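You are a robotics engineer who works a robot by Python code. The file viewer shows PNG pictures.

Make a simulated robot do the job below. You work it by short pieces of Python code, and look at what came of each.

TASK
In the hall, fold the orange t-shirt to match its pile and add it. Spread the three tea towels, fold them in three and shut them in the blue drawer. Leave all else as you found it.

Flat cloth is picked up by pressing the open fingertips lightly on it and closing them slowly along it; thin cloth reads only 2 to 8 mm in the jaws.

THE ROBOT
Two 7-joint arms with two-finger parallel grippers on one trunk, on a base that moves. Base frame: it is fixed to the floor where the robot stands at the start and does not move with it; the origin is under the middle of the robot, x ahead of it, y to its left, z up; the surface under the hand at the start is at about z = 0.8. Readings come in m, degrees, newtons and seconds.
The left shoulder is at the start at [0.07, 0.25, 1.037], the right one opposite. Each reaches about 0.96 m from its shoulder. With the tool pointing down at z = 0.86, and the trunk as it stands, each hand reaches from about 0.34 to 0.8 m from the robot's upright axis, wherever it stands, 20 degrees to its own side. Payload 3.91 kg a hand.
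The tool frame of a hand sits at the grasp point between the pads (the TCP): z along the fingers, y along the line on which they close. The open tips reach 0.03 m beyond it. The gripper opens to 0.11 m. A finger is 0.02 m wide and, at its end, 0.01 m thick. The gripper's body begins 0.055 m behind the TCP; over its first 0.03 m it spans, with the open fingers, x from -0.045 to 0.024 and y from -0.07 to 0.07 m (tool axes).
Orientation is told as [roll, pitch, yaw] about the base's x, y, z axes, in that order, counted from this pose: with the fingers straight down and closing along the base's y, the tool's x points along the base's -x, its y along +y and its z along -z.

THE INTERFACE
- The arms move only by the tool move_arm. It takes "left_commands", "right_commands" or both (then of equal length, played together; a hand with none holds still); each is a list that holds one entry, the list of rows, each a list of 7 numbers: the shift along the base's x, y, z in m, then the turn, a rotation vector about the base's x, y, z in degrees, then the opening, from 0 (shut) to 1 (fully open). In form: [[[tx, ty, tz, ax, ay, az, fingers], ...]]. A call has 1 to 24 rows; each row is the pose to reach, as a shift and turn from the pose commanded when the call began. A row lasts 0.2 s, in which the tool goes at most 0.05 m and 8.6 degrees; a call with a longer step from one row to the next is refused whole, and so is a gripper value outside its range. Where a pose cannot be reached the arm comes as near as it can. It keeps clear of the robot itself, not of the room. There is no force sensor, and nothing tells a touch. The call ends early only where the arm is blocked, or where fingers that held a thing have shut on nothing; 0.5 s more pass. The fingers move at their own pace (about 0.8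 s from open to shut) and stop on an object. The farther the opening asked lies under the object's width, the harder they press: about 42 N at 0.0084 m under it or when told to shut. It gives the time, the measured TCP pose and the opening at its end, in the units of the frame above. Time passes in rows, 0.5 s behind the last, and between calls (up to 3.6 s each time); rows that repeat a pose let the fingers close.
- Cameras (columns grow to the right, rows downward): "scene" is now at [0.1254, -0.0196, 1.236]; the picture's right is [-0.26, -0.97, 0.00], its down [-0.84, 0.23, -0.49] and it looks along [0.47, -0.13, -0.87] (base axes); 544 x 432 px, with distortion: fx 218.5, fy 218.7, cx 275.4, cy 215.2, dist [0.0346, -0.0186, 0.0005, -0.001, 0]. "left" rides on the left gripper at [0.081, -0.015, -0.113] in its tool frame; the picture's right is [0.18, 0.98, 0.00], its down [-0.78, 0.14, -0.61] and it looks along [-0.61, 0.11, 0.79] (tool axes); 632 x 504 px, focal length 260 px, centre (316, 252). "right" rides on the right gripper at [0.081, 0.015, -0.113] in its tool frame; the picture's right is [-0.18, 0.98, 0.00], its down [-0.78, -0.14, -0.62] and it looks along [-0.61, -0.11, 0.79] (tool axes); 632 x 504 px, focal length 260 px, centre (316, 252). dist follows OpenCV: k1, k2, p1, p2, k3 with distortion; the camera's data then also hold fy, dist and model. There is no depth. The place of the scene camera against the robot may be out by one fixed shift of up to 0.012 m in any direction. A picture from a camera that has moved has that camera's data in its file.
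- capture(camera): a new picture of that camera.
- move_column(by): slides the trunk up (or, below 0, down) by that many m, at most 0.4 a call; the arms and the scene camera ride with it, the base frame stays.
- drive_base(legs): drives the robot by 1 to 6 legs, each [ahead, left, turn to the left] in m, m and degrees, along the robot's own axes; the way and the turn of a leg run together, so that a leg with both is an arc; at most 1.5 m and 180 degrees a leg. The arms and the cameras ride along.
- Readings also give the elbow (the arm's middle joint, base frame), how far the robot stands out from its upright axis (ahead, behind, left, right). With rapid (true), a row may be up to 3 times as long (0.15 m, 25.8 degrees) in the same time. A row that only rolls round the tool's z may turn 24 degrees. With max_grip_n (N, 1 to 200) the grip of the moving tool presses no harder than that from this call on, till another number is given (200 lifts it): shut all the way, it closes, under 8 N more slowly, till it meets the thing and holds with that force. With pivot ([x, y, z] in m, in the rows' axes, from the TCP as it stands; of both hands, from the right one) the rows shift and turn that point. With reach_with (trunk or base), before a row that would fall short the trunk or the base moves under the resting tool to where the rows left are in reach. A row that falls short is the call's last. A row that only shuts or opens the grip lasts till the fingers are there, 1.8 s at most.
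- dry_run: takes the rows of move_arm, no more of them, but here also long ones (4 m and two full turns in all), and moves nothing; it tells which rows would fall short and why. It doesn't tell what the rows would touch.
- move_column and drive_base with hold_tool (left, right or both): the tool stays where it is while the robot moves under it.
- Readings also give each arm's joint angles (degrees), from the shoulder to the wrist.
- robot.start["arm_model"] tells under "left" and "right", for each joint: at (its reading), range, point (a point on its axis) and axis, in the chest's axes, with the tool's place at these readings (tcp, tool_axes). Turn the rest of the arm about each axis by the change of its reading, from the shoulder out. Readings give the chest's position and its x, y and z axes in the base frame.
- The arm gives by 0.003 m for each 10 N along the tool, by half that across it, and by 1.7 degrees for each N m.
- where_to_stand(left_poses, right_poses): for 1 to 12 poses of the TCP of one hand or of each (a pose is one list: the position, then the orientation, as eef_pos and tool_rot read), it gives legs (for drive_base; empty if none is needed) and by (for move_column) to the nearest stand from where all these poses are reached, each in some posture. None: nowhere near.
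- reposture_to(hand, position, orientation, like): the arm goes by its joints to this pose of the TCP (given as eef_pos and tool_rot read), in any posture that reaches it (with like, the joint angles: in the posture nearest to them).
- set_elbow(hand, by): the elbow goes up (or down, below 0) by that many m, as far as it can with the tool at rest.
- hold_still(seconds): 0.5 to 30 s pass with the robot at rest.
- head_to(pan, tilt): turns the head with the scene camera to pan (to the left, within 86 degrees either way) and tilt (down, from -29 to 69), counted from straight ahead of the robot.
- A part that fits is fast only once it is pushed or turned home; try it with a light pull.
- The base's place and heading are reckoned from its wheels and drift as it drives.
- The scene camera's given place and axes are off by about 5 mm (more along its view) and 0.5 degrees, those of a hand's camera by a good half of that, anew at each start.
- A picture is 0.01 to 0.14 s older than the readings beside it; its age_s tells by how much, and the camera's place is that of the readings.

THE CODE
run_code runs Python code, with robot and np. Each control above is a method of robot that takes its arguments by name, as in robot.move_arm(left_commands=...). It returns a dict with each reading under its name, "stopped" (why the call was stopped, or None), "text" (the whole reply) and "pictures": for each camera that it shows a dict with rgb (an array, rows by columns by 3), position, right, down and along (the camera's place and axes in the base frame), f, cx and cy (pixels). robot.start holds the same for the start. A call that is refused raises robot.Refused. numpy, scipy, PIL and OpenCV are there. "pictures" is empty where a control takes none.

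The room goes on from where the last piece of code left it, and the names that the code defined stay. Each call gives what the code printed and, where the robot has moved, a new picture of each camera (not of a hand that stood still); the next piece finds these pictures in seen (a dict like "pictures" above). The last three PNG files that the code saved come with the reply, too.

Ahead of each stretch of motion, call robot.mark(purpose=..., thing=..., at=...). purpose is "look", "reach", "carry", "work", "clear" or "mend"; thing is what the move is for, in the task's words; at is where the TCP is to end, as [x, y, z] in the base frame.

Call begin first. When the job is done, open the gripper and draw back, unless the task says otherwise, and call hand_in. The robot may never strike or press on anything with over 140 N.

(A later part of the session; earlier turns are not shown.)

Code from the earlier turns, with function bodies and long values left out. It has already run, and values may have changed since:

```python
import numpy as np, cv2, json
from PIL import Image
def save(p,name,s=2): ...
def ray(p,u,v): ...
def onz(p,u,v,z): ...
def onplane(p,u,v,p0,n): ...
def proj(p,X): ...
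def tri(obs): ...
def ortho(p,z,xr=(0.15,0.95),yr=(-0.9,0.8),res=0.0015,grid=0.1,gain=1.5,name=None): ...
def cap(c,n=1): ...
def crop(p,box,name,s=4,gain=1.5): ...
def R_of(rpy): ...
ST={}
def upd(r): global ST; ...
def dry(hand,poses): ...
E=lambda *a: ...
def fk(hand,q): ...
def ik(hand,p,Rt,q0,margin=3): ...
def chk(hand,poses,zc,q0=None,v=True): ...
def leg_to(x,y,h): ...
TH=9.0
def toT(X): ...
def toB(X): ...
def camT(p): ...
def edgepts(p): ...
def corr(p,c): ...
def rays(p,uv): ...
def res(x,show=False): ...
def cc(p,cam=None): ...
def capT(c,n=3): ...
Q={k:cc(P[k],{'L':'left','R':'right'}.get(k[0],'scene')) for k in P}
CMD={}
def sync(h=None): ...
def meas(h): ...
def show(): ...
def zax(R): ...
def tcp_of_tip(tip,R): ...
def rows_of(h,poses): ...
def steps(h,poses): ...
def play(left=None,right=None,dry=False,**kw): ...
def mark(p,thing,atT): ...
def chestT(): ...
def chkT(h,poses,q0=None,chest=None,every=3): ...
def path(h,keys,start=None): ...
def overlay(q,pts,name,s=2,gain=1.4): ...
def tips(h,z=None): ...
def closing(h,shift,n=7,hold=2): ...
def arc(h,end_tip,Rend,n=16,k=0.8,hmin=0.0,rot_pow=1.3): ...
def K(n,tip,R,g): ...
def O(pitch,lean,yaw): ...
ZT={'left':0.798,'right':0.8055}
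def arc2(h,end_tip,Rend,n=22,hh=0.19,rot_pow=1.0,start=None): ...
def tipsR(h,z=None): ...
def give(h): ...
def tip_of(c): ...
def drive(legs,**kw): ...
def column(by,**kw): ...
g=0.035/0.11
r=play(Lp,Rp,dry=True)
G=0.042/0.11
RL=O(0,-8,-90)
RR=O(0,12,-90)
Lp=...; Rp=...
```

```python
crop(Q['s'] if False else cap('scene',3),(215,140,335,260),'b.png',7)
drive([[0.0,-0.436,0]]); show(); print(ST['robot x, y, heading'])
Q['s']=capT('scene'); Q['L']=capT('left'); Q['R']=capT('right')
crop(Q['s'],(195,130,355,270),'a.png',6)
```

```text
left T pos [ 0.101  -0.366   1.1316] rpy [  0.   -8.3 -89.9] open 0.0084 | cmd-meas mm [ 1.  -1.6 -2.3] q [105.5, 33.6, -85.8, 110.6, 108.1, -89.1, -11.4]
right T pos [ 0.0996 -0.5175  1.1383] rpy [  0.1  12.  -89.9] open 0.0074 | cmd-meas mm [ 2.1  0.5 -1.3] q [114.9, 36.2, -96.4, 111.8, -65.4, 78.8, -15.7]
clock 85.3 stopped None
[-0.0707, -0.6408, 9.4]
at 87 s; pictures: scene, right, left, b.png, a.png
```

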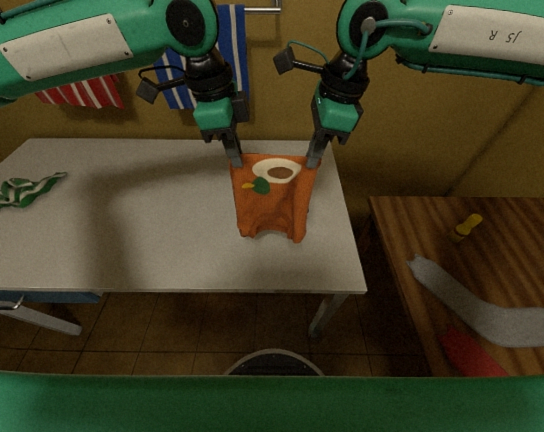

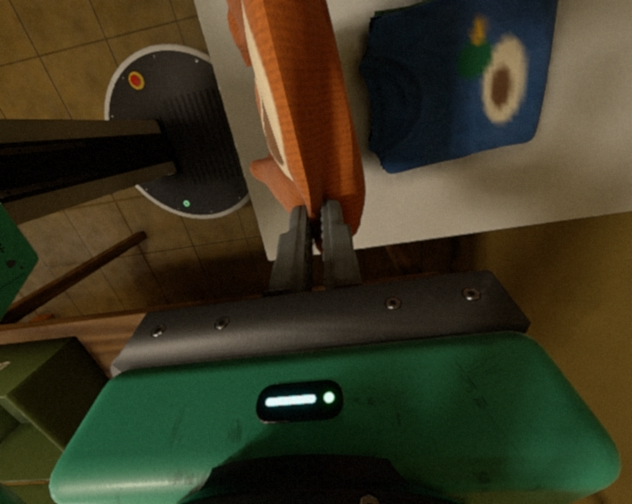

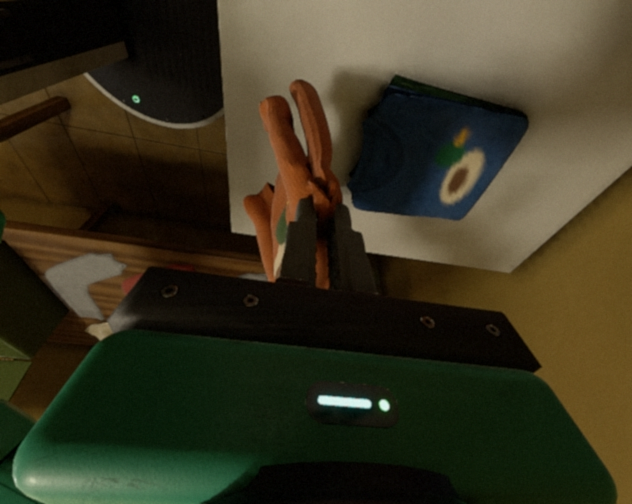

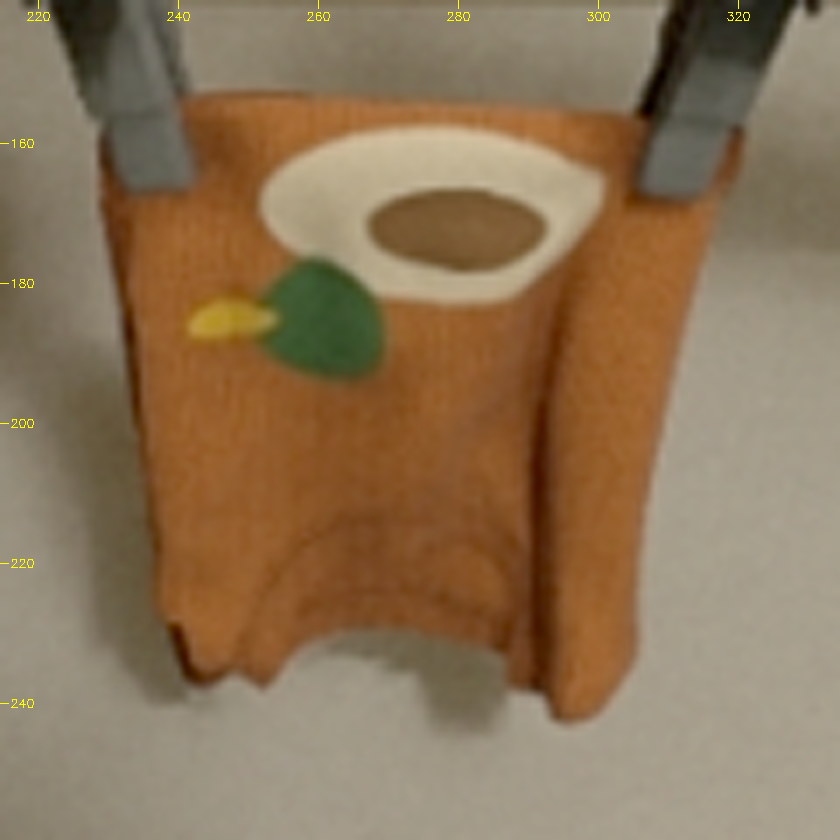

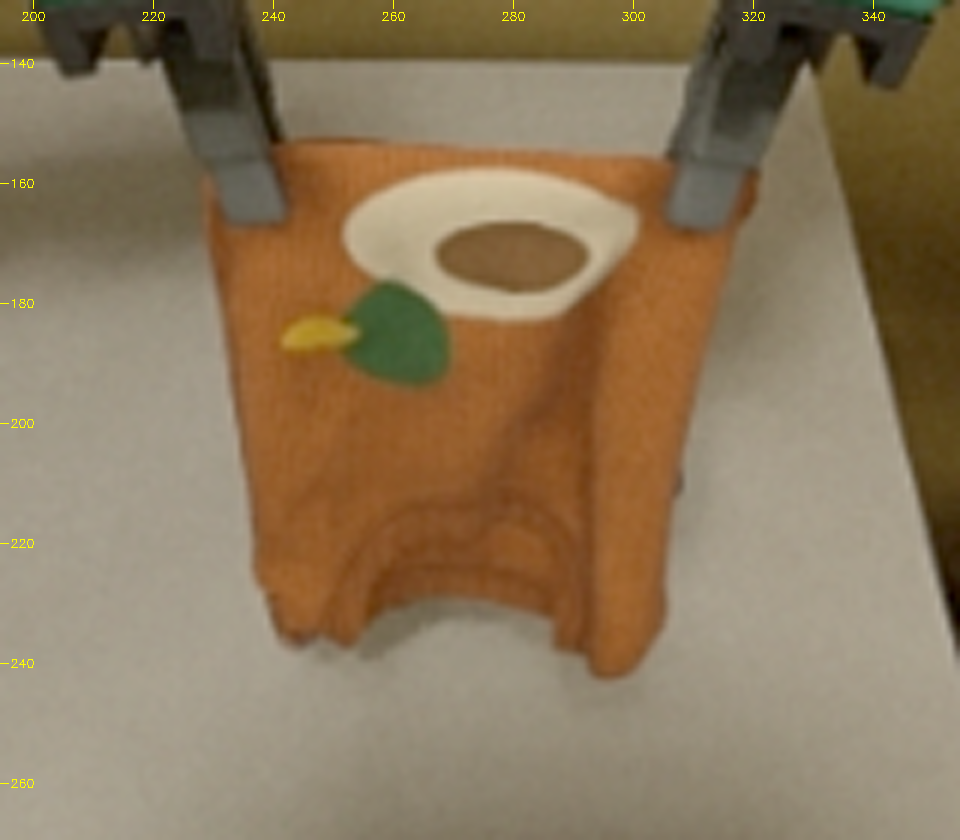

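```python
ims=[ortho(Q[k],z,xr=(0.1,0.47),yr=(-0.6,-0.28),res=0.0008,grid=0.05) for k,z in [('L',0.828),('R',0.8355)]]
Image.fromarray(np.hstack(ims)).save('a.png')
print('print',tri([(Q['L'],459,178),(Q['R'],503,82)]))
print('right bottom',tri([(Q['s'],297,242),(Q['R'],254,163),(Q['L'],246,201)]))
print('left bottom',tri([(Q['s'],241,236),(Q['L'],265,103)]))
for uv in [(252,237),(270,229),(288,237)]: print(onplane(Q['s'],*uv,(0.10,0,0),(1,0,0)))
```

```text
print (array([ 0.3518, -0.4475,  0.8484]), [0.0019045760798635744, 0.001904576079863592])
right bottom (array([ 0.0212, -0.4914,  0.9369]), [0.00512244595039062, 0.00784188884088294, 0.0047533582536010135])
left bottom (array([ 0.039 , -0.3634,  0.9333]), [0.005356137461811412, 0.005356137461811518])
[ 0.1    -0.3725  0.8284]
[ 0.1    -0.4274  0.8709]
[ 0.1    -0.4806  0.8294]
at 87 s; pictures: a.png
```

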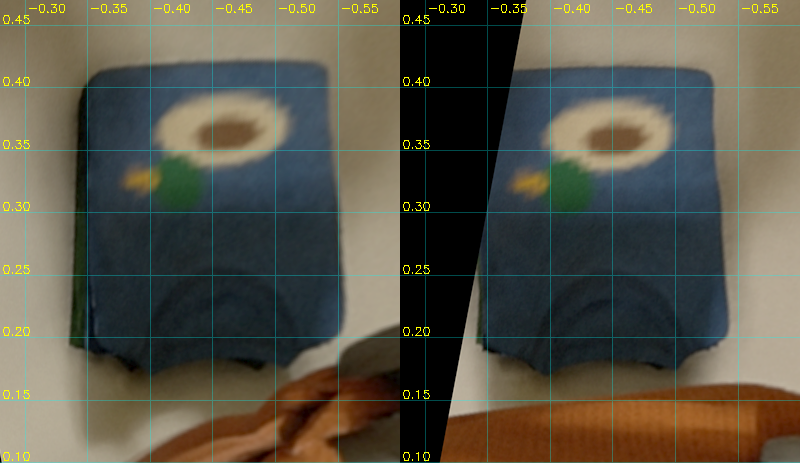

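```python
wl=tip_of(CMD['left'])[1]-0.003; wr=tip_of(CMD['right'])[1]-0.005
dL,dR=-0.002,0.0055
Lp=path('left',[K(5,(0.195,wl,1.068+dL),RL,0),K(5,(0.275,wl,1.0+dL),RL,0)])
Rp=path('right',[K(5,(0.195,wr,1.068+dR),RR,0),K(5,(0.275,wr,1.0+dR),RR,0)])
play(Lp,Rp); show()
Q['s']=capT('scene'); Q['L']=capT('left'); Q['R']=capT('right')
crop(Q['s'],(215,120,335,240),'a.png',7)
```

```text
left T pos [ 0.2738 -0.3709  1.0296] rpy [ -0.1  -8.1 -90. ] open 0.0084 | cmd-meas mm [ 1.2  0.2 -1.9] q [95.2, 23.6, -91.3, 79.8, 98.9, -84.8, -34.1]
right T pos [ 0.2728 -0.5237  1.0355] rpy [  0.   12.1 -90. ] open 0.0074 | cmd-meas mm [ 2.2  1.6 -0.7] q [101.8, 26.4, -101.0, 81.7, -71.6, 76.1, -37.2]
clock 89.1 stopped None
at 89 s; pictures: scene, right, left, a.png
```

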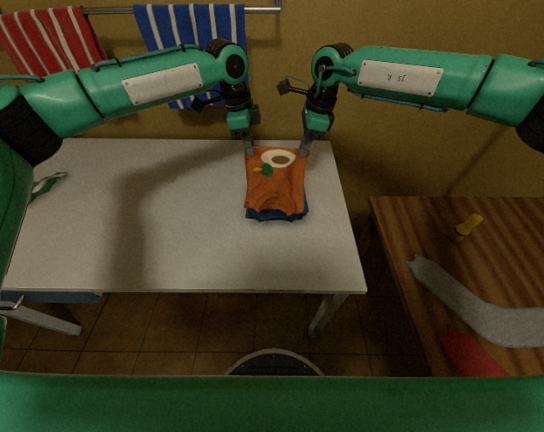

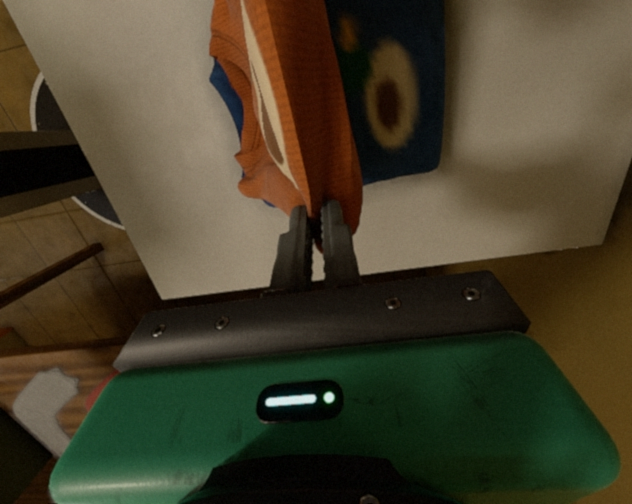

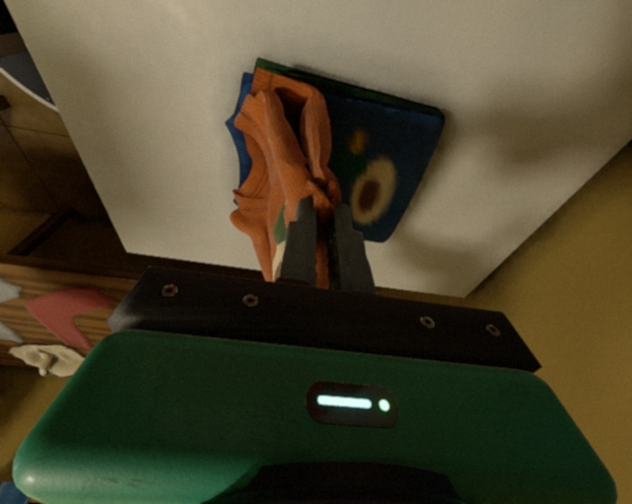

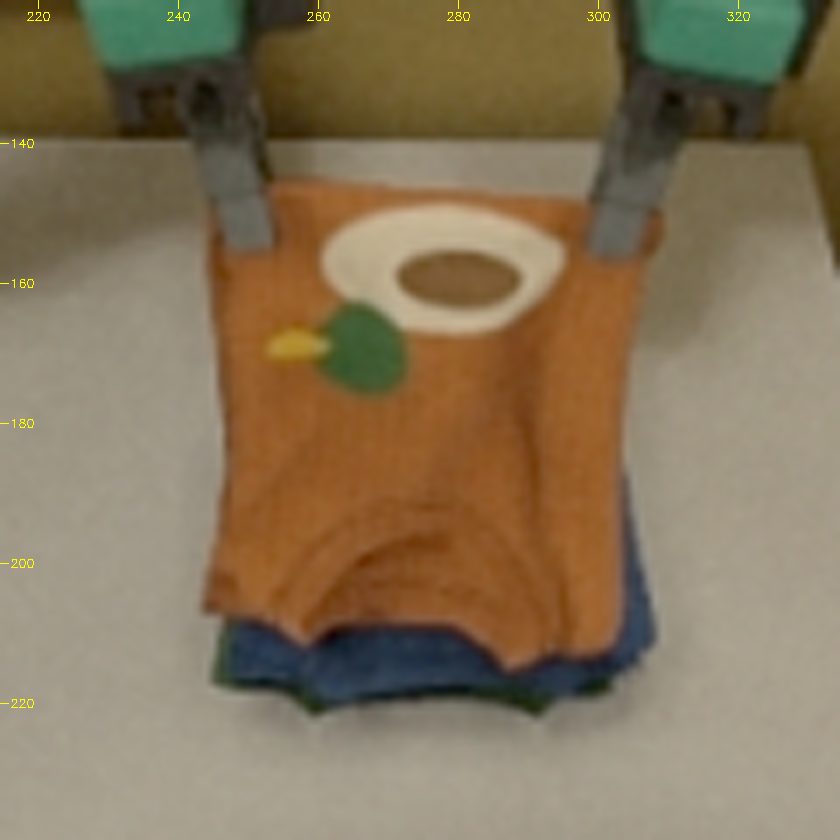

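```python
Lp=path('left',[K(4,(0.345,wl-0.002,0.925+dL),RL,0),K(4,(0.388,wl-0.003,0.862+dL),RL,0)])
Rp=path('right',[K(4,(0.345,wr-0.002,0.925+dR),RR,0),K(4,(0.388,wr-0.003,0.862+dR),RR,0)])
r=play(Lp,Rp,dry=True)
if 'every row' in r['text']:
    play(Lp,Rp); show()
    Q['s']=capT('scene'); Q['L']=capT('left'); Q['R']=capT('right')
    crop(Q['s'],(215,120,335,240),'a.png',7)
```

```text
left 8 rows, max step [0.031 0.   ]
right 8 rows, max step [0.031 0.   ]
every row is in reach
left T pos [ 0.3868 -0.3746  0.8912] rpy [  0.2  -8.  -90.2] open 0.0083 | cmd-meas mm [ 1.2  0.9 -1.5] q [83.6, 8.2, -92.9, 43.1, 94.8, -77.9, -56.2]
right T pos [ 0.3857 -0.5273  0.8977] rpy [  0.   12.3 -90. ] open 0.0074 | cmd-meas mm [ 2.3  2.2 -0.9] q [87.2, 12.3, -101.3, 46.8, -73.4, 72.5, -58.3]
clock 91.2 stopped None
at 91 s; pictures: scene, right, left, a.png
```

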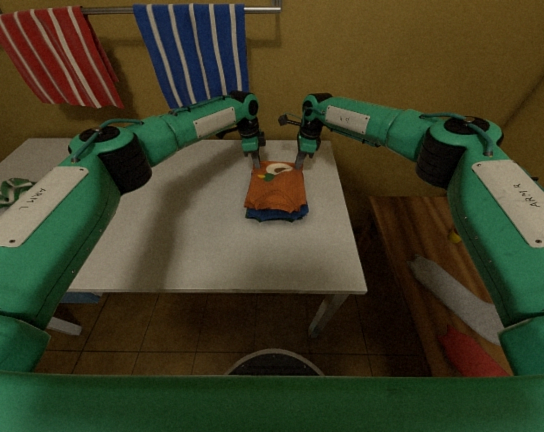

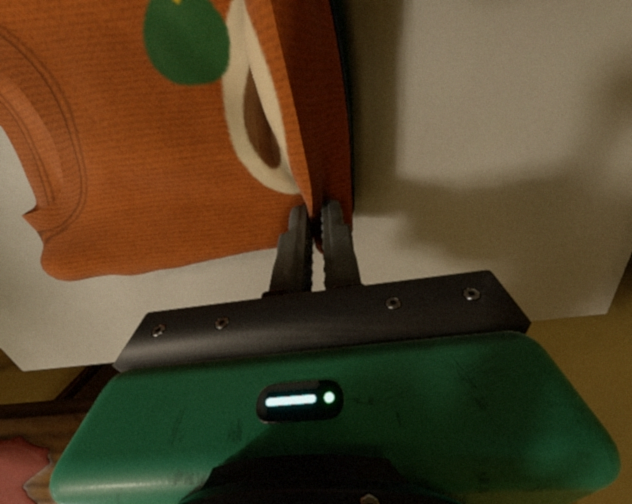

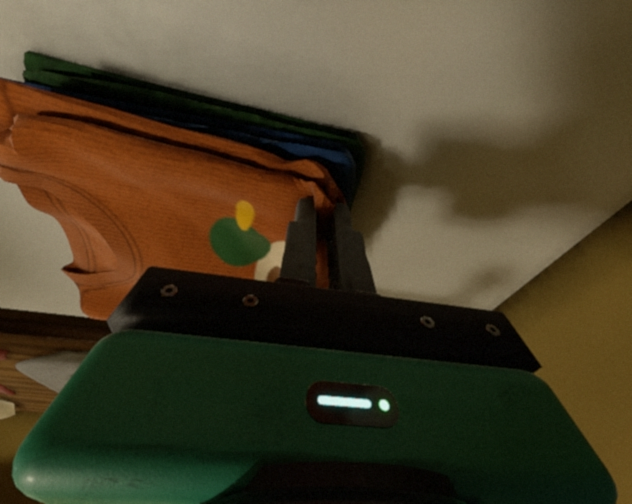

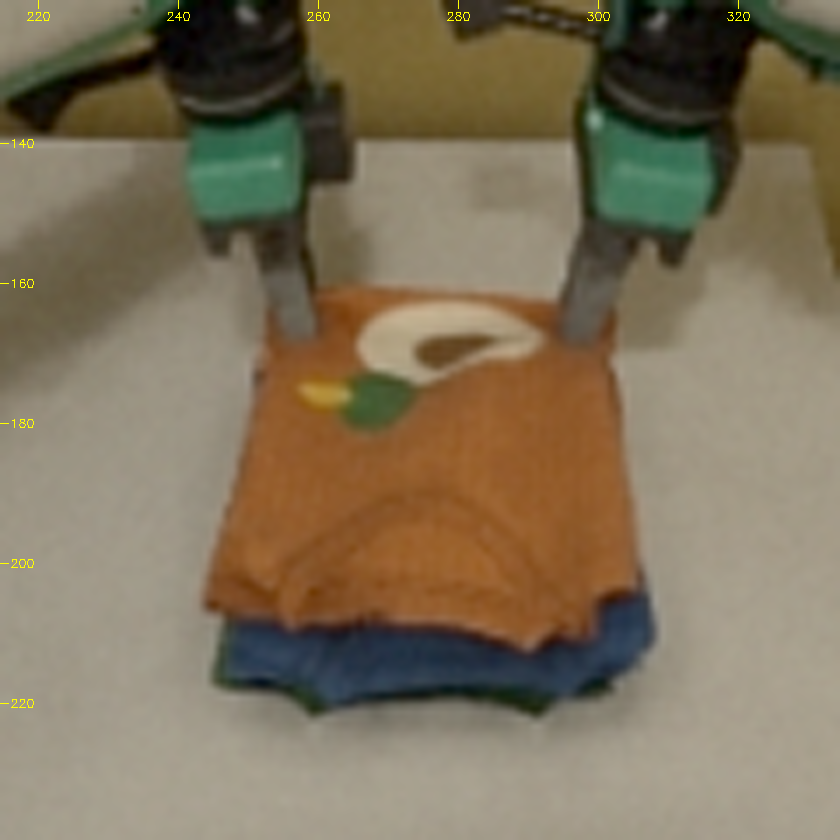

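```python
g=0.05/0.11
Lp=path('left',[K(4,(0.402,wl-0.003,0.864+dL),RL,g),K(4,(0.405,wl+0.015,0.91),RL,g),K(7,(0.30,-0.24,0.98),O(0,0,-50),g)])
Rp=path('right',[K(4,(0.402,wr-0.003,0.864+dR),RR,g),K(4,(0.405,wr-0.02,0.915),RR,g),K(7,(0.30,-0.66,0.98),O(0,0,-50),g)])
r=play(Lp,Rp,dry=True)
if 'every row' in r['text']:
    mark('clear','orange t-shirt',Lp[-1][0])
    play(Lp,Rp); show()
    Q['s']=capT('scene'); Q['L']=capT('left'); Q['R']=capT('right')
    crop(Q['s'],(215,130,335,240),'a.png',7)
    ims=[ortho(Q[k],z,xr=(0.1,0.47),yr=(-0.6,-0.28),res=0.0008,grid=0.05) for k,z in [('s',0.85),('L',0.847),('R',0.853)]]
    Image.fromarray(np.hstack(ims)).save('b.png')
```

```text
left 15 rows, max step [0.033 5.823]
right 15 rows, max step [0.033 5.956]
every row is in reach
left T pos [ 0.2996 -0.2399  1.0124] rpy [  0.2   0.1 -49.8] open 0.0503 | cmd-meas mm [ 0.4 -0.1 -2.4] q [97.1, 32.4, -97.0, 78.1, 96.1, -88.0, -4.7]
right T pos [ 0.298  -0.6616  1.0108] rpy [  0.3   0.3 -49.8] open 0.0505 | cmd-meas mm [ 2.   1.6 -0.8] q [101.0, 34.4, -103.6, 78.9, -79.5, 84.1, -87.3]
clock 94.7 stopped None
at 95 s; pictures: scene, right, left, a.png, b.png
```

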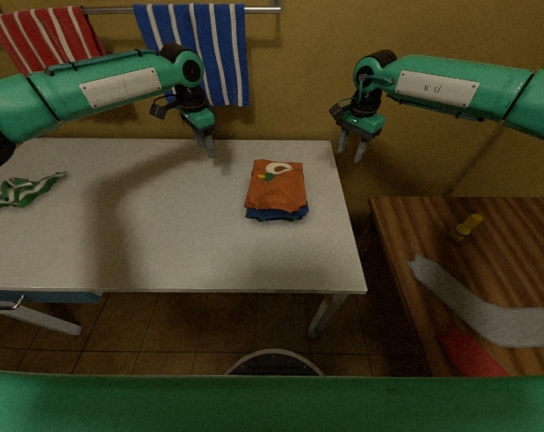

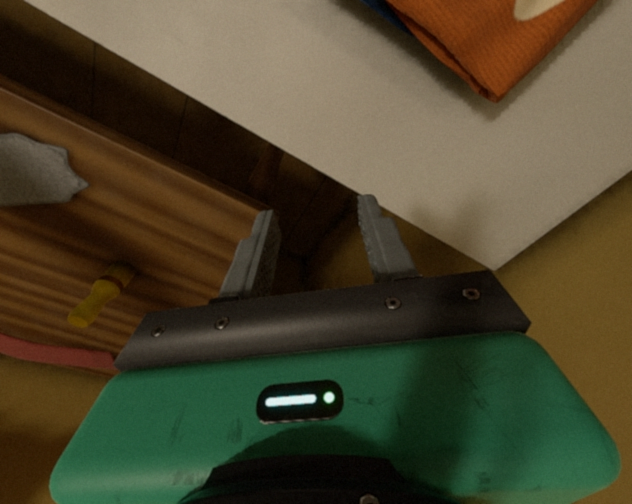

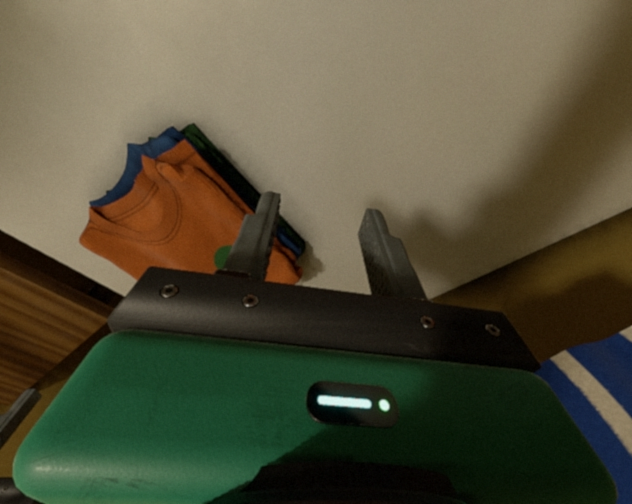

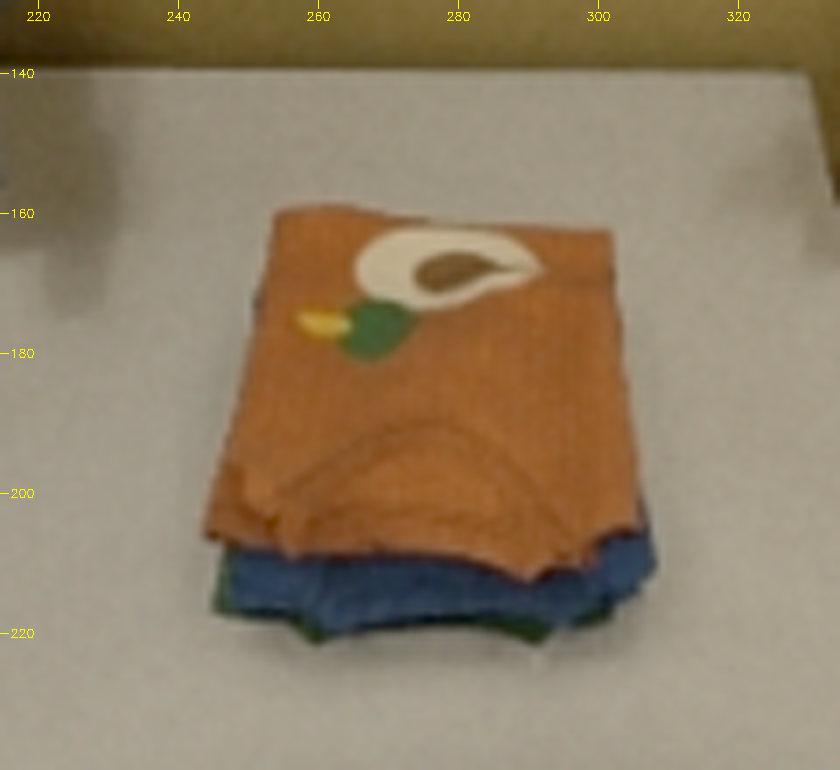

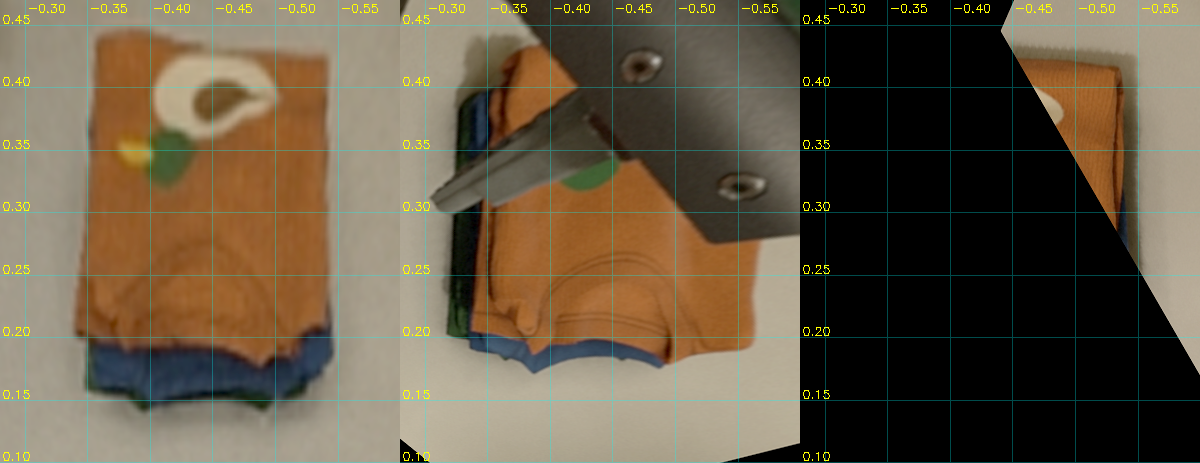

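```python
for uv in [(152,430),(208,367),(280,288),(87,431),(315,253)]: print(uv,onz(Q['l86'],*uv,0.0).round(2))
crop(Q['l86'],(0,150,340,432),'a.png',3,gain=3)
crop(Q['s6'],(105,0,265,135),'b.png',6,gain=1.6)
crop(Q['c25'],(130,110,290,240),'c.png',6,gain=1.6)
```

```text
(152, 430) [-0.58  0.9   0.  ]
(208, 367) [-0.35  1.13  0.  ]
(280, 288) [0.2  1.64 0.  ]
(87, 431) [-0.86  0.96  0.  ]
(315, 253) [0.67 2.05 0.  ]
at 95 s; pictures: a.png, b.png, c.png
```

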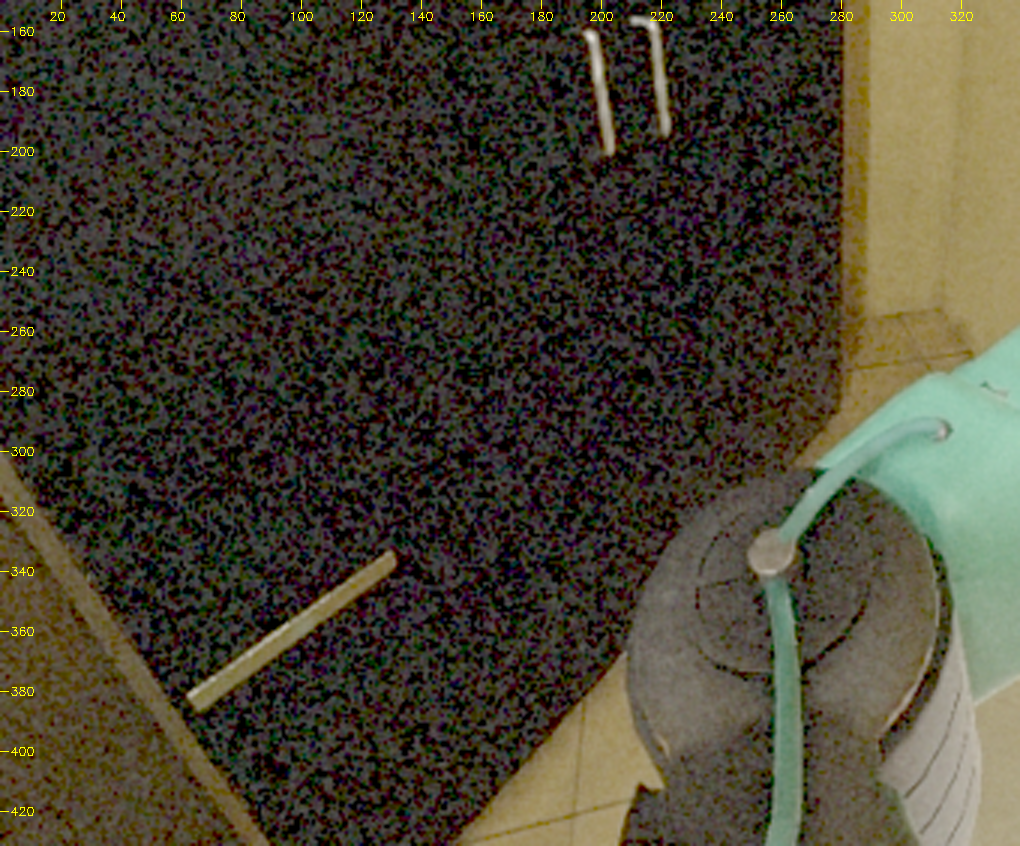

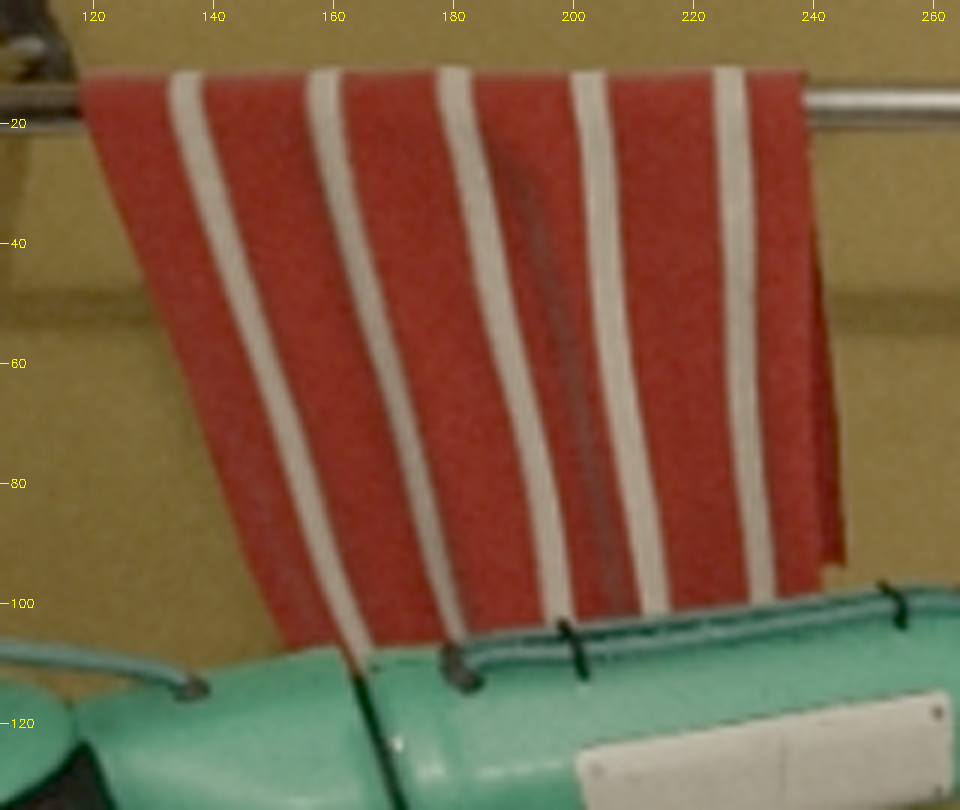

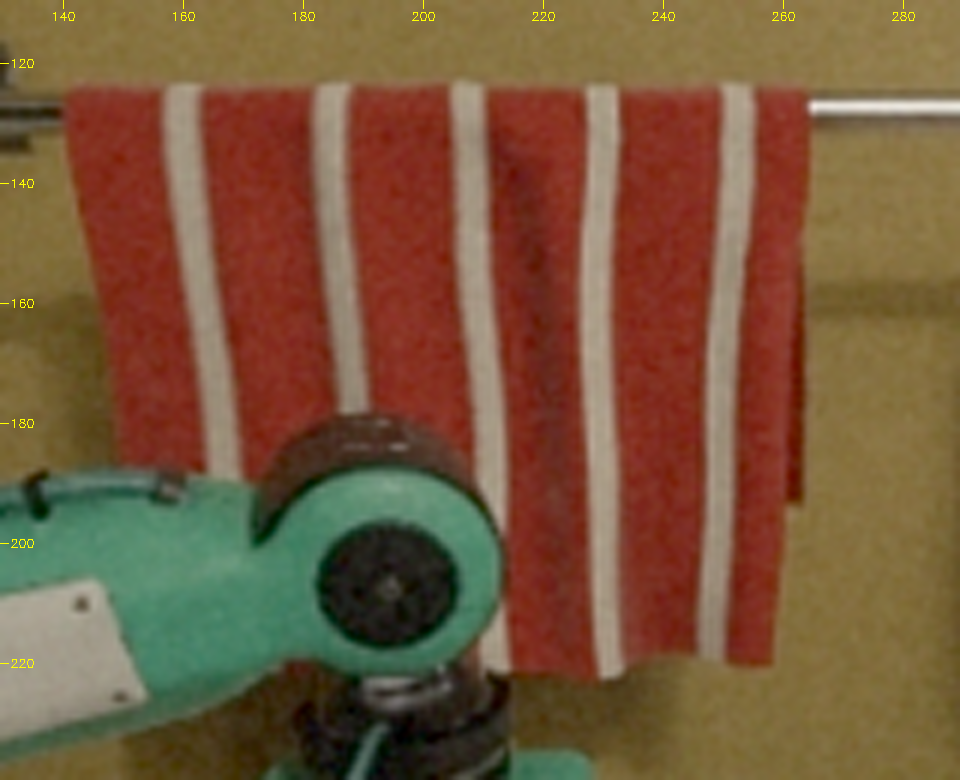

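```python
print('red back',tri([(Q['s6'],245.3,93.5),(Q['c25'],263,193.5)]))
print('red TL',tri([(Q['s6'],117.5,12),(Q['c25'],140,124)]),'TR',tri([(Q['s6'],238.5,11.5),(Q['c25'],264.3,124)]))
def goT(s,w,hd=0,**kw):
    b=toB([s,w,0]); return drive([leg_to(b[0],b[1],TH+hd)],**kw)
def baseT(): 
    b=ST['robot x, y, heading']; return toT([b[0],b[1],0])[:2].round(3),round(b[2]-TH,1)
mark('reach','blue tea towel on the rail',(0.53,-0.08,1.02))
Q['sb0']=Q['s']
goT(-0.39,-0.185); print(baseT()); show()
Q['s']=Q['sb1']=capT('scene',4); Q['L']=capT('left'); Q['R']=capT('right')
crop(Q['sb1'],(200,0,360,130),'a.png',6); crop(Q['sb0'],(120,0,280,130),'b.png',6)
```

```text
red back (array([0.559 , 0.0923, 1.0771]), [0.00018153906794286974, 0.00018153906794299372])
red TL (array([0.5526, 0.3863, 1.2696]), [0.00041464389650048856, 0.00041464389650033726]) TR (array([0.5447, 0.0858, 1.2706]), [0.00027942689137360816, 0.0002794268913736112])
(array([-0.385, -0.189]), -0.7)
left T pos [0.3113 0.0056 1.0117] rpy [ -0.1  -0.1 -50.5] open 0.0503 | cmd-meas mm [ 0.4 -0.1 -2.4] q [96.9, 32.6, -96.9, 78.1, 96.2, -87.9, -4.8]
right T pos [ 0.3053 -0.4165  1.0112] rpy [  0.1   0.3 -50.6] open 0.0505 | cmd-meas mm [ 2.   1.6 -0.8] q [101.0, 34.4, -103.7, 78.9, -79.5, 84.3, -87.0]
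clock 96.9 stopped None
at 97 s; pictures: scene, right, left, a.png, b.png
```

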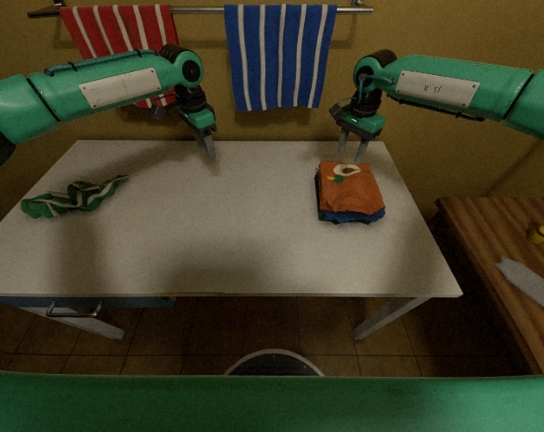

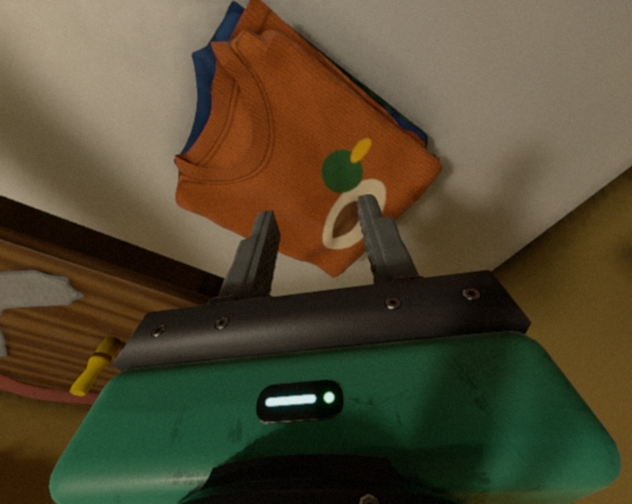

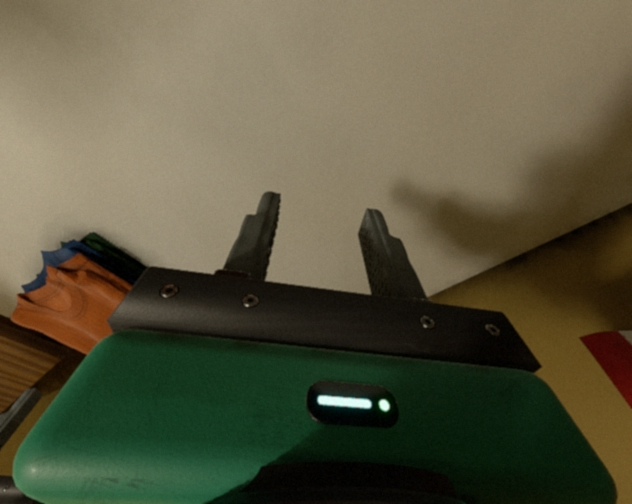

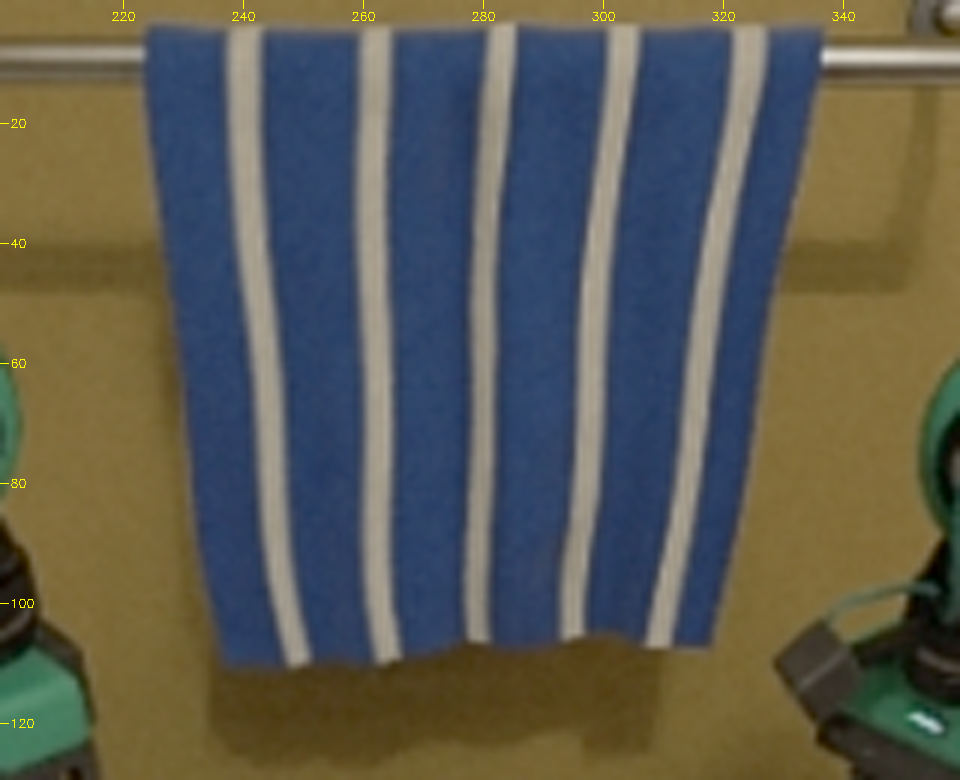

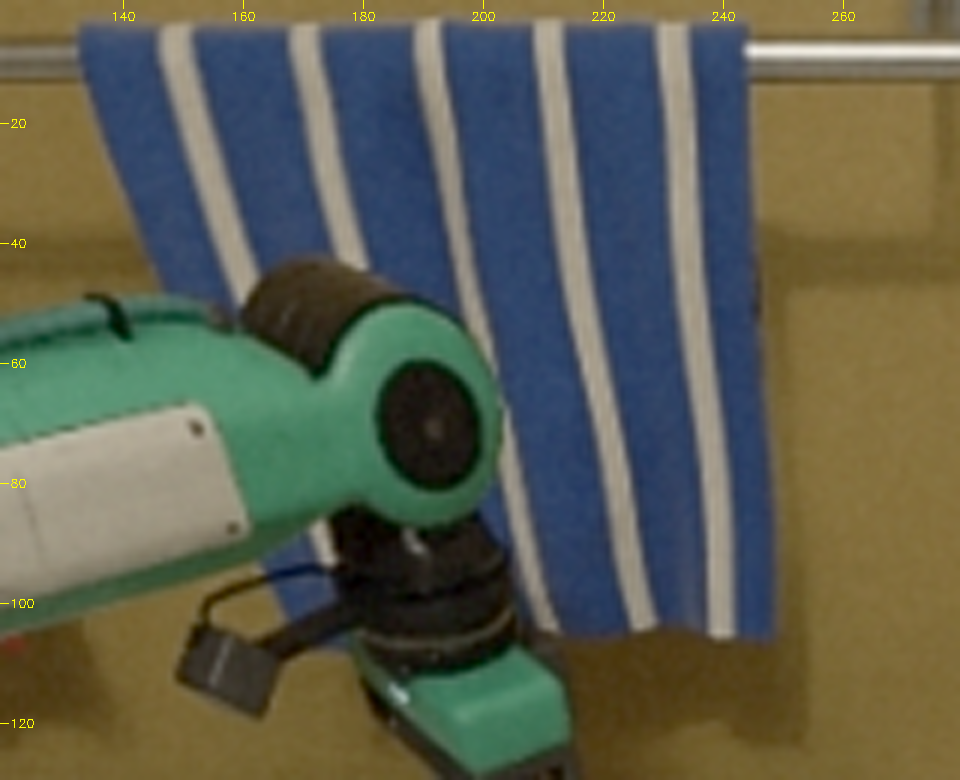

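```python
BR=tri([(Q['sb1'],318,107),(Q['sb0'],248.5,106)]); BL=tri([(Q['sb1'],236.5,110.5),(Q['s2'],231,157.5)]); print(BR,BL)
print(tri([(Q['sb1'],318,107),(Q['s2'],309.5,145)]))
print('TL',tri([(Q['sb1'],223.5,4),(Q['sb0'],132.5,3.5)]),'TR',tri([(Q['sb1'],336.5,4.3),(Q['sb0'],243.7,4)]))
def HZ(a,pit=-90): return E(0,0,a)*E(0,pit,0)
def railplan(cl,cr,a=50,pit=-80,back=0.045):
    RL,RR=HZ(-a,pit),HZ(a,pit)
    pl=np.array(cl)+[0,0,0.018+dL]-back*zax(RL); pr=np.array(cr)+[0,0,0.018+dR]-back*zax(RR)
    return RL,RR,pl,pr
RL,RR,pl,pr=railplan(BL[0],BR[0])
g=0.06/0.11
Lp=path('left',[K(17,pl,RL,g)]); Rp=path('right',[K(17,pr,RR,g)])
print(steps('left',Lp),steps('right',Rp))
ql=chkT('left',Lp,every=4); qr=chkT('right',Rp,every=4)
Lq=path('left',[K(20,(0.02,-0.02,0.825),E(-38,0,0),0)],start=Lp[-1]); Rq=path('right',[K(20,(0.02,-0.29,0.825),E(38,0,0),0)],start=Rp[-1])
chkT('left',Lq,ql,every=4); chkT('right',Rq,qr,every=4)
r=play(Lp+Lq,Rp+Rq,dry=True)
```

```text
(array([ 0.5246, -0.3453,  1.0154]), [0.0005720395019725244, 0.0005720395019725204]) (array([ 0.5523, -0.0551,  0.9903]), [0.00034331483567881743, 0.0003433148356786682])
(array([ 0.5353, -0.3473,  1.0103]), [0.0005653892168417718, 0.0005653892168414729])
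TL (array([ 0.5439, -0.0625,  1.2717]), [0.00020062526161596095, 0.00020062526161574712]) TR (array([ 0.5431, -0.3567,  1.2707]), [0.0004793766199190911, 0.00047937661991909484])
(np.float64(0.015058668594015607), np.float64(4.694341800315743)) (np.float64(0.013649771030253442), np.float64(7.156197943828124))
left 0 [0.32 0.01 1.01] err 0.0 0.0 [ 96.  34. -96.  78.  96. -84.  -6.] elb [0.03 0.27 1.21]
left 4 [0.36 0.   1.01] err 0.0 0.0 [ 91.  38. -90.  78.  95. -67. -11.] elb [0.02 0.29 1.18]
left 8 [0.42 0.   1.01] err 0.0 0.0 [ 84.  38. -83.  71.  99. -52. -22.] elb [0.02 0.29 1.14]
left 12 [0.47 0.   1.02] err 0.0 0.0 [ 75.  34. -71.  61. 110. -40. -42.] elb [0.02 0.27 1.09]
left 16 [0.5  0.   1.02] err 0.0 0.0 [ 65.  27. -52.  51. 123. -37. -69.] elb [0.02 0.23 1.03]
right 0 [ 0.31 -0.41  1.01] err 0.0 0.0 [ 101.   35. -104.   81.  -83.   80.  -90.] elb [ 0.01 -0.65  1.24]
right 4 [ 0.35 -0.41  1.02] err 0.0 0.0 [ 100.   39. -103.   87.  -98.   63. -103.] elb [-0.   -0.68  1.23]
right 8 [ 0.4  -0.41  1.03] err 0.0 0.0 [  97.   42. -102.   86. -106.   41. -122.] elb [-0.01 -0.69  1.21]
right 12 [ 0.45 -0.4   1.05] err 0.0 0.0 [  87.   42.  -93.   76.  -88.   20. -168.] elb [-0.01 -0.69  1.16]
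right 13 [ 0.46 -0.4   1.05] err 4.1 4.2 [  88.   41.  -96.   76.  -90.   14. -169.] elb [-0.01 -0.69  1.16]
right 14 [ 0.47 -0.4   1.05] err 8.0 8.2 [  92.   40. -105.   76.  -90.    4. -169.] elb [-0.   -0.68  1.18]
right 16 [ 0.48 -0.4   1.05] err 0.0 0.0 [ 104.   28. -140.   59. -121.  -37. -124.] elb [ 0.03 -0.62  1.25]
left 0 [0.49 0.   1.02] err 0.0 0.0 [ 66.  30. -56.  55. 121. -36. -60.] elb [0.02 0.24 1.04]
left 4 [0.41 0.   0.99] err 0.0 0.0 [ 69.  43. -73.  77. 111. -29. -24.] elb [-0.02  0.32  1.07]
left 8 [0.29 0.   0.94] err 0.0 0.0 [ 73.  55. -85.  99.  96. -28.   9.] elb [-0.07  0.37  1.1 ]
left 12 [ 0.16 -0.    0.9 ] err 0.0 0.0 [ 71.  63. -91. 116.  86. -33.  33.] elb [-0.12  0.41  1.11]
left 16 [ 0.06 -0.    0.86] err 0.0 0.0 [ 68.  68. -95. 126.  84. -37.  46.] elb [-0.15  0.42  1.11]
left 19 [ 0.02 -0.    0.85] err 0.0 0.0 [ 67.  68. -96. 127.  90. -42.  50.] elb [-0.15  0.42  1.11]
right 0 [ 0.47 -0.4   1.05] err 0.0 0.0 [ 106.   29. -142.   63. -121.  -35. -121.] elb [ 0.03 -0.62  1.26]
right 4 [ 0.39 -0.38  1.01] err 0.0 0.0 [ 113.   34. -144.   82. -127.  -22. -109.] elb [-0.   -0.65  1.29]
right 8 [ 0.27 -0.36  0.96] err 0.0 0.0 [ 116.   40. -144.  102. -135.   -8.  -94.] elb [-0.03 -0.69  1.3 ]
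right 12 [ 0.15 -0.34  0.91] err 0.0 0.0 [ 110.   47. -139.  118. -105.    7. -119.] elb [-0.05 -0.72  1.26]
right 16 [ 0.06 -0.32  0.87] err 0.0 0.0 [ 102.   49. -135.  126. -109.   17. -105.] elb [-0.05 -0.73  1.22]
right 19 [ 0.02 -0.31  0.85] err 0.0 0.0 [ 101.   46. -137.  127.  -94.   18. -109.] elb [-0.04 -0.72  1.22]
left 37 rows, max step [0.034 4.694]
right 37 rows, max step [0.034 7.156]
right hand would fall short: row 9, 10, 11, 12, 13, 14, 15, 16 (row 9: joint 7 at its end (1 is at the shoulder); short by 0.009 m and 6.0 degrees; another posture of the arm reaches the last pose; with reach_with the robot looks for a place from which the rows are in reach)
at 97 s; pictures: scene
```

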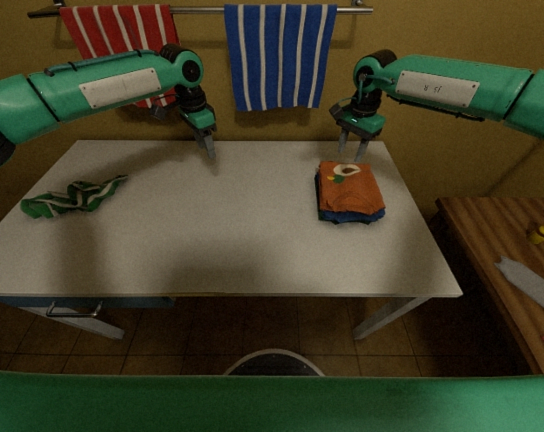

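```python
F=E(0,0,180)
cl=np.array([0.543,-0.055,0.996]); cr=np.array([0.533,-0.346,1.011])
RL,RR,pl,pr=railplan(cl,cr,back=0.04); RR=RR*F
Lp=path('left',[K(17,pl,RL,g)]); Rp=path('right',[K(17,pr,RR,g)])
print(steps('left',Lp),steps('right',Rp))
qr=chkT('right',Rp,every=4)
Lq=path('left',[K(20,(0.02,-0.02,0.825),E(-38,0,0),0)],start=Lp[-1]); Rq=path('right',[K(20,(0.02,-0.29,0.825),E(38,0,0)*F,0)],start=Rp[-1])
chkT('right',Rq,qr,every=4)
r=play(Lp+Lq,Rp+Rq,dry=True)
```

```text
(np.float64(0.01461620061789822), np.float64(4.694341800315743)) (np.float64(0.014455664301324375), np.float64(6.338443422011031))
right 0 [ 0.31 -0.41  1.01] err 0.0 0.0 [  99.   35. -102.   76.  -77.   82.  -86.] elb [ 0.02 -0.65  1.23]
right 4 [ 0.35 -0.41  1.02] err 0.0 0.0 [ 94.  37. -95.  69. -67.  73. -82.] elb [ 0.01 -0.66  1.2 ]
right 8 [ 0.41 -0.41  1.03] err 0.0 0.0 [ 88.  36. -87.  59. -56.  63. -79.] elb [ 0.02 -0.66  1.16]
right 12 [ 0.46 -0.4   1.04] err 0.0 0.0 [ 81.  34. -78.  53. -47.  50. -76.] elb [ 0.02 -0.65  1.13]
right 16 [ 0.49 -0.4   1.05] err 0.0 0.0 [ 73.  33. -69.  56. -38.  33. -72.] elb [ 0.01 -0.64  1.08]
right 0 [ 0.48 -0.4   1.04] err 0.0 0.0 [ 75.  35. -74.  59. -40.  31. -65.] elb [ 0.01 -0.66  1.09]
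right 4 [ 0.4  -0.38  1.01] err 0.0 0.0 [ 86.  45. -97.  80. -45.  20. -35.] elb [-0.02 -0.71  1.15]
right 8 [ 0.28 -0.36  0.96] err 0.0 0.0 [ 104.   47. -127.  101.  -48.    9.   -9.] elb [-0.04 -0.72  1.23]
right 12 [ 0.16 -0.34  0.91] err 0.0 0.0 [ 107.   49. -134.  117. -101.   11.   55.] elb [-0.05 -0.73  1.24]
right 16 [ 0.06 -0.32  0.87] err 0.0 0.0 [  99.   50. -131.  126. -107.   19.   72.] elb [-0.05 -0.74  1.21]
right 19 [ 0.02 -0.31  0.85] err 0.0 0.0 [  98.   48. -133.  127.  -95.   21.   70.] elb [-0.04 -0.73  1.2 ]
left 37 rows, max step [0.034 4.694]
right 37 rows, max step [0.034 6.338]
every row is in reach
at 97 s; pictures: scene
```

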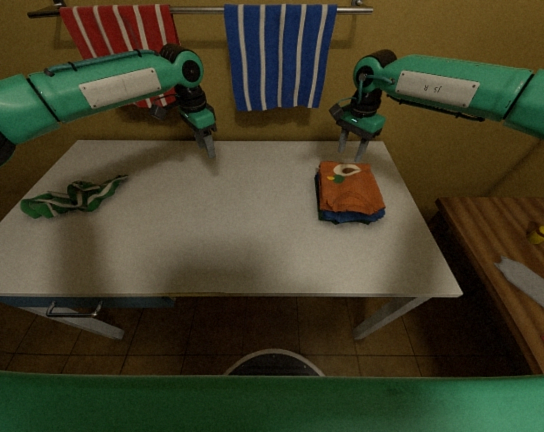

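```python
RL=HZ(-42,-80); RR=HZ(48,-80)*F
pl=cl+[0,0,0.018+dL]-0.05*zax(RL); pr=cr+[0,0,0.018+dR]-0.05*zax(RR)
Lp=path('left',[K(16,pl,RL,g)]); Rp=path('right',[K(16,pr,RR,g)])
play(Lp,Rp); show()
Q['s']=capT('scene'); Q['L']=capT('left'); Q['R']=capT('right')
a=overlay(Q['L'],[cl]+tipsR('left'),None,2)[100:650,300:1000]; b=overlay(Q['R'],[cr]+tipsR('right'),None,2)[100:650,300:1000]
Image.fromarray(np.hstack([a,b])).save('a.png'); crop(Q['s'],(190,60,370,160),'b.png',6)
```

```text
left T pos [ 0.4843 -0.0032  1.028 ] rpy [ -0.7 -79.6 -40.9] open 0.0593 | cmd-meas mm [ 0.1  0.9 -2.1] q [65.3, 34.4, -60.4, 66.7, 110.3, -21.3, -45.6]
right T pos [ 0.4788 -0.4054  1.0483] rpy [   0.    80.2 -132.2] open 0.0595 | cmd-meas mm [1.5 0.8 0.1] q [72.7, 36.6, -70.6, 61.8, -39.7, 27.7, -68.8]
clock 101.1 stopped None
at 101 s; pictures: scene, right, left, a.png, b.png
```

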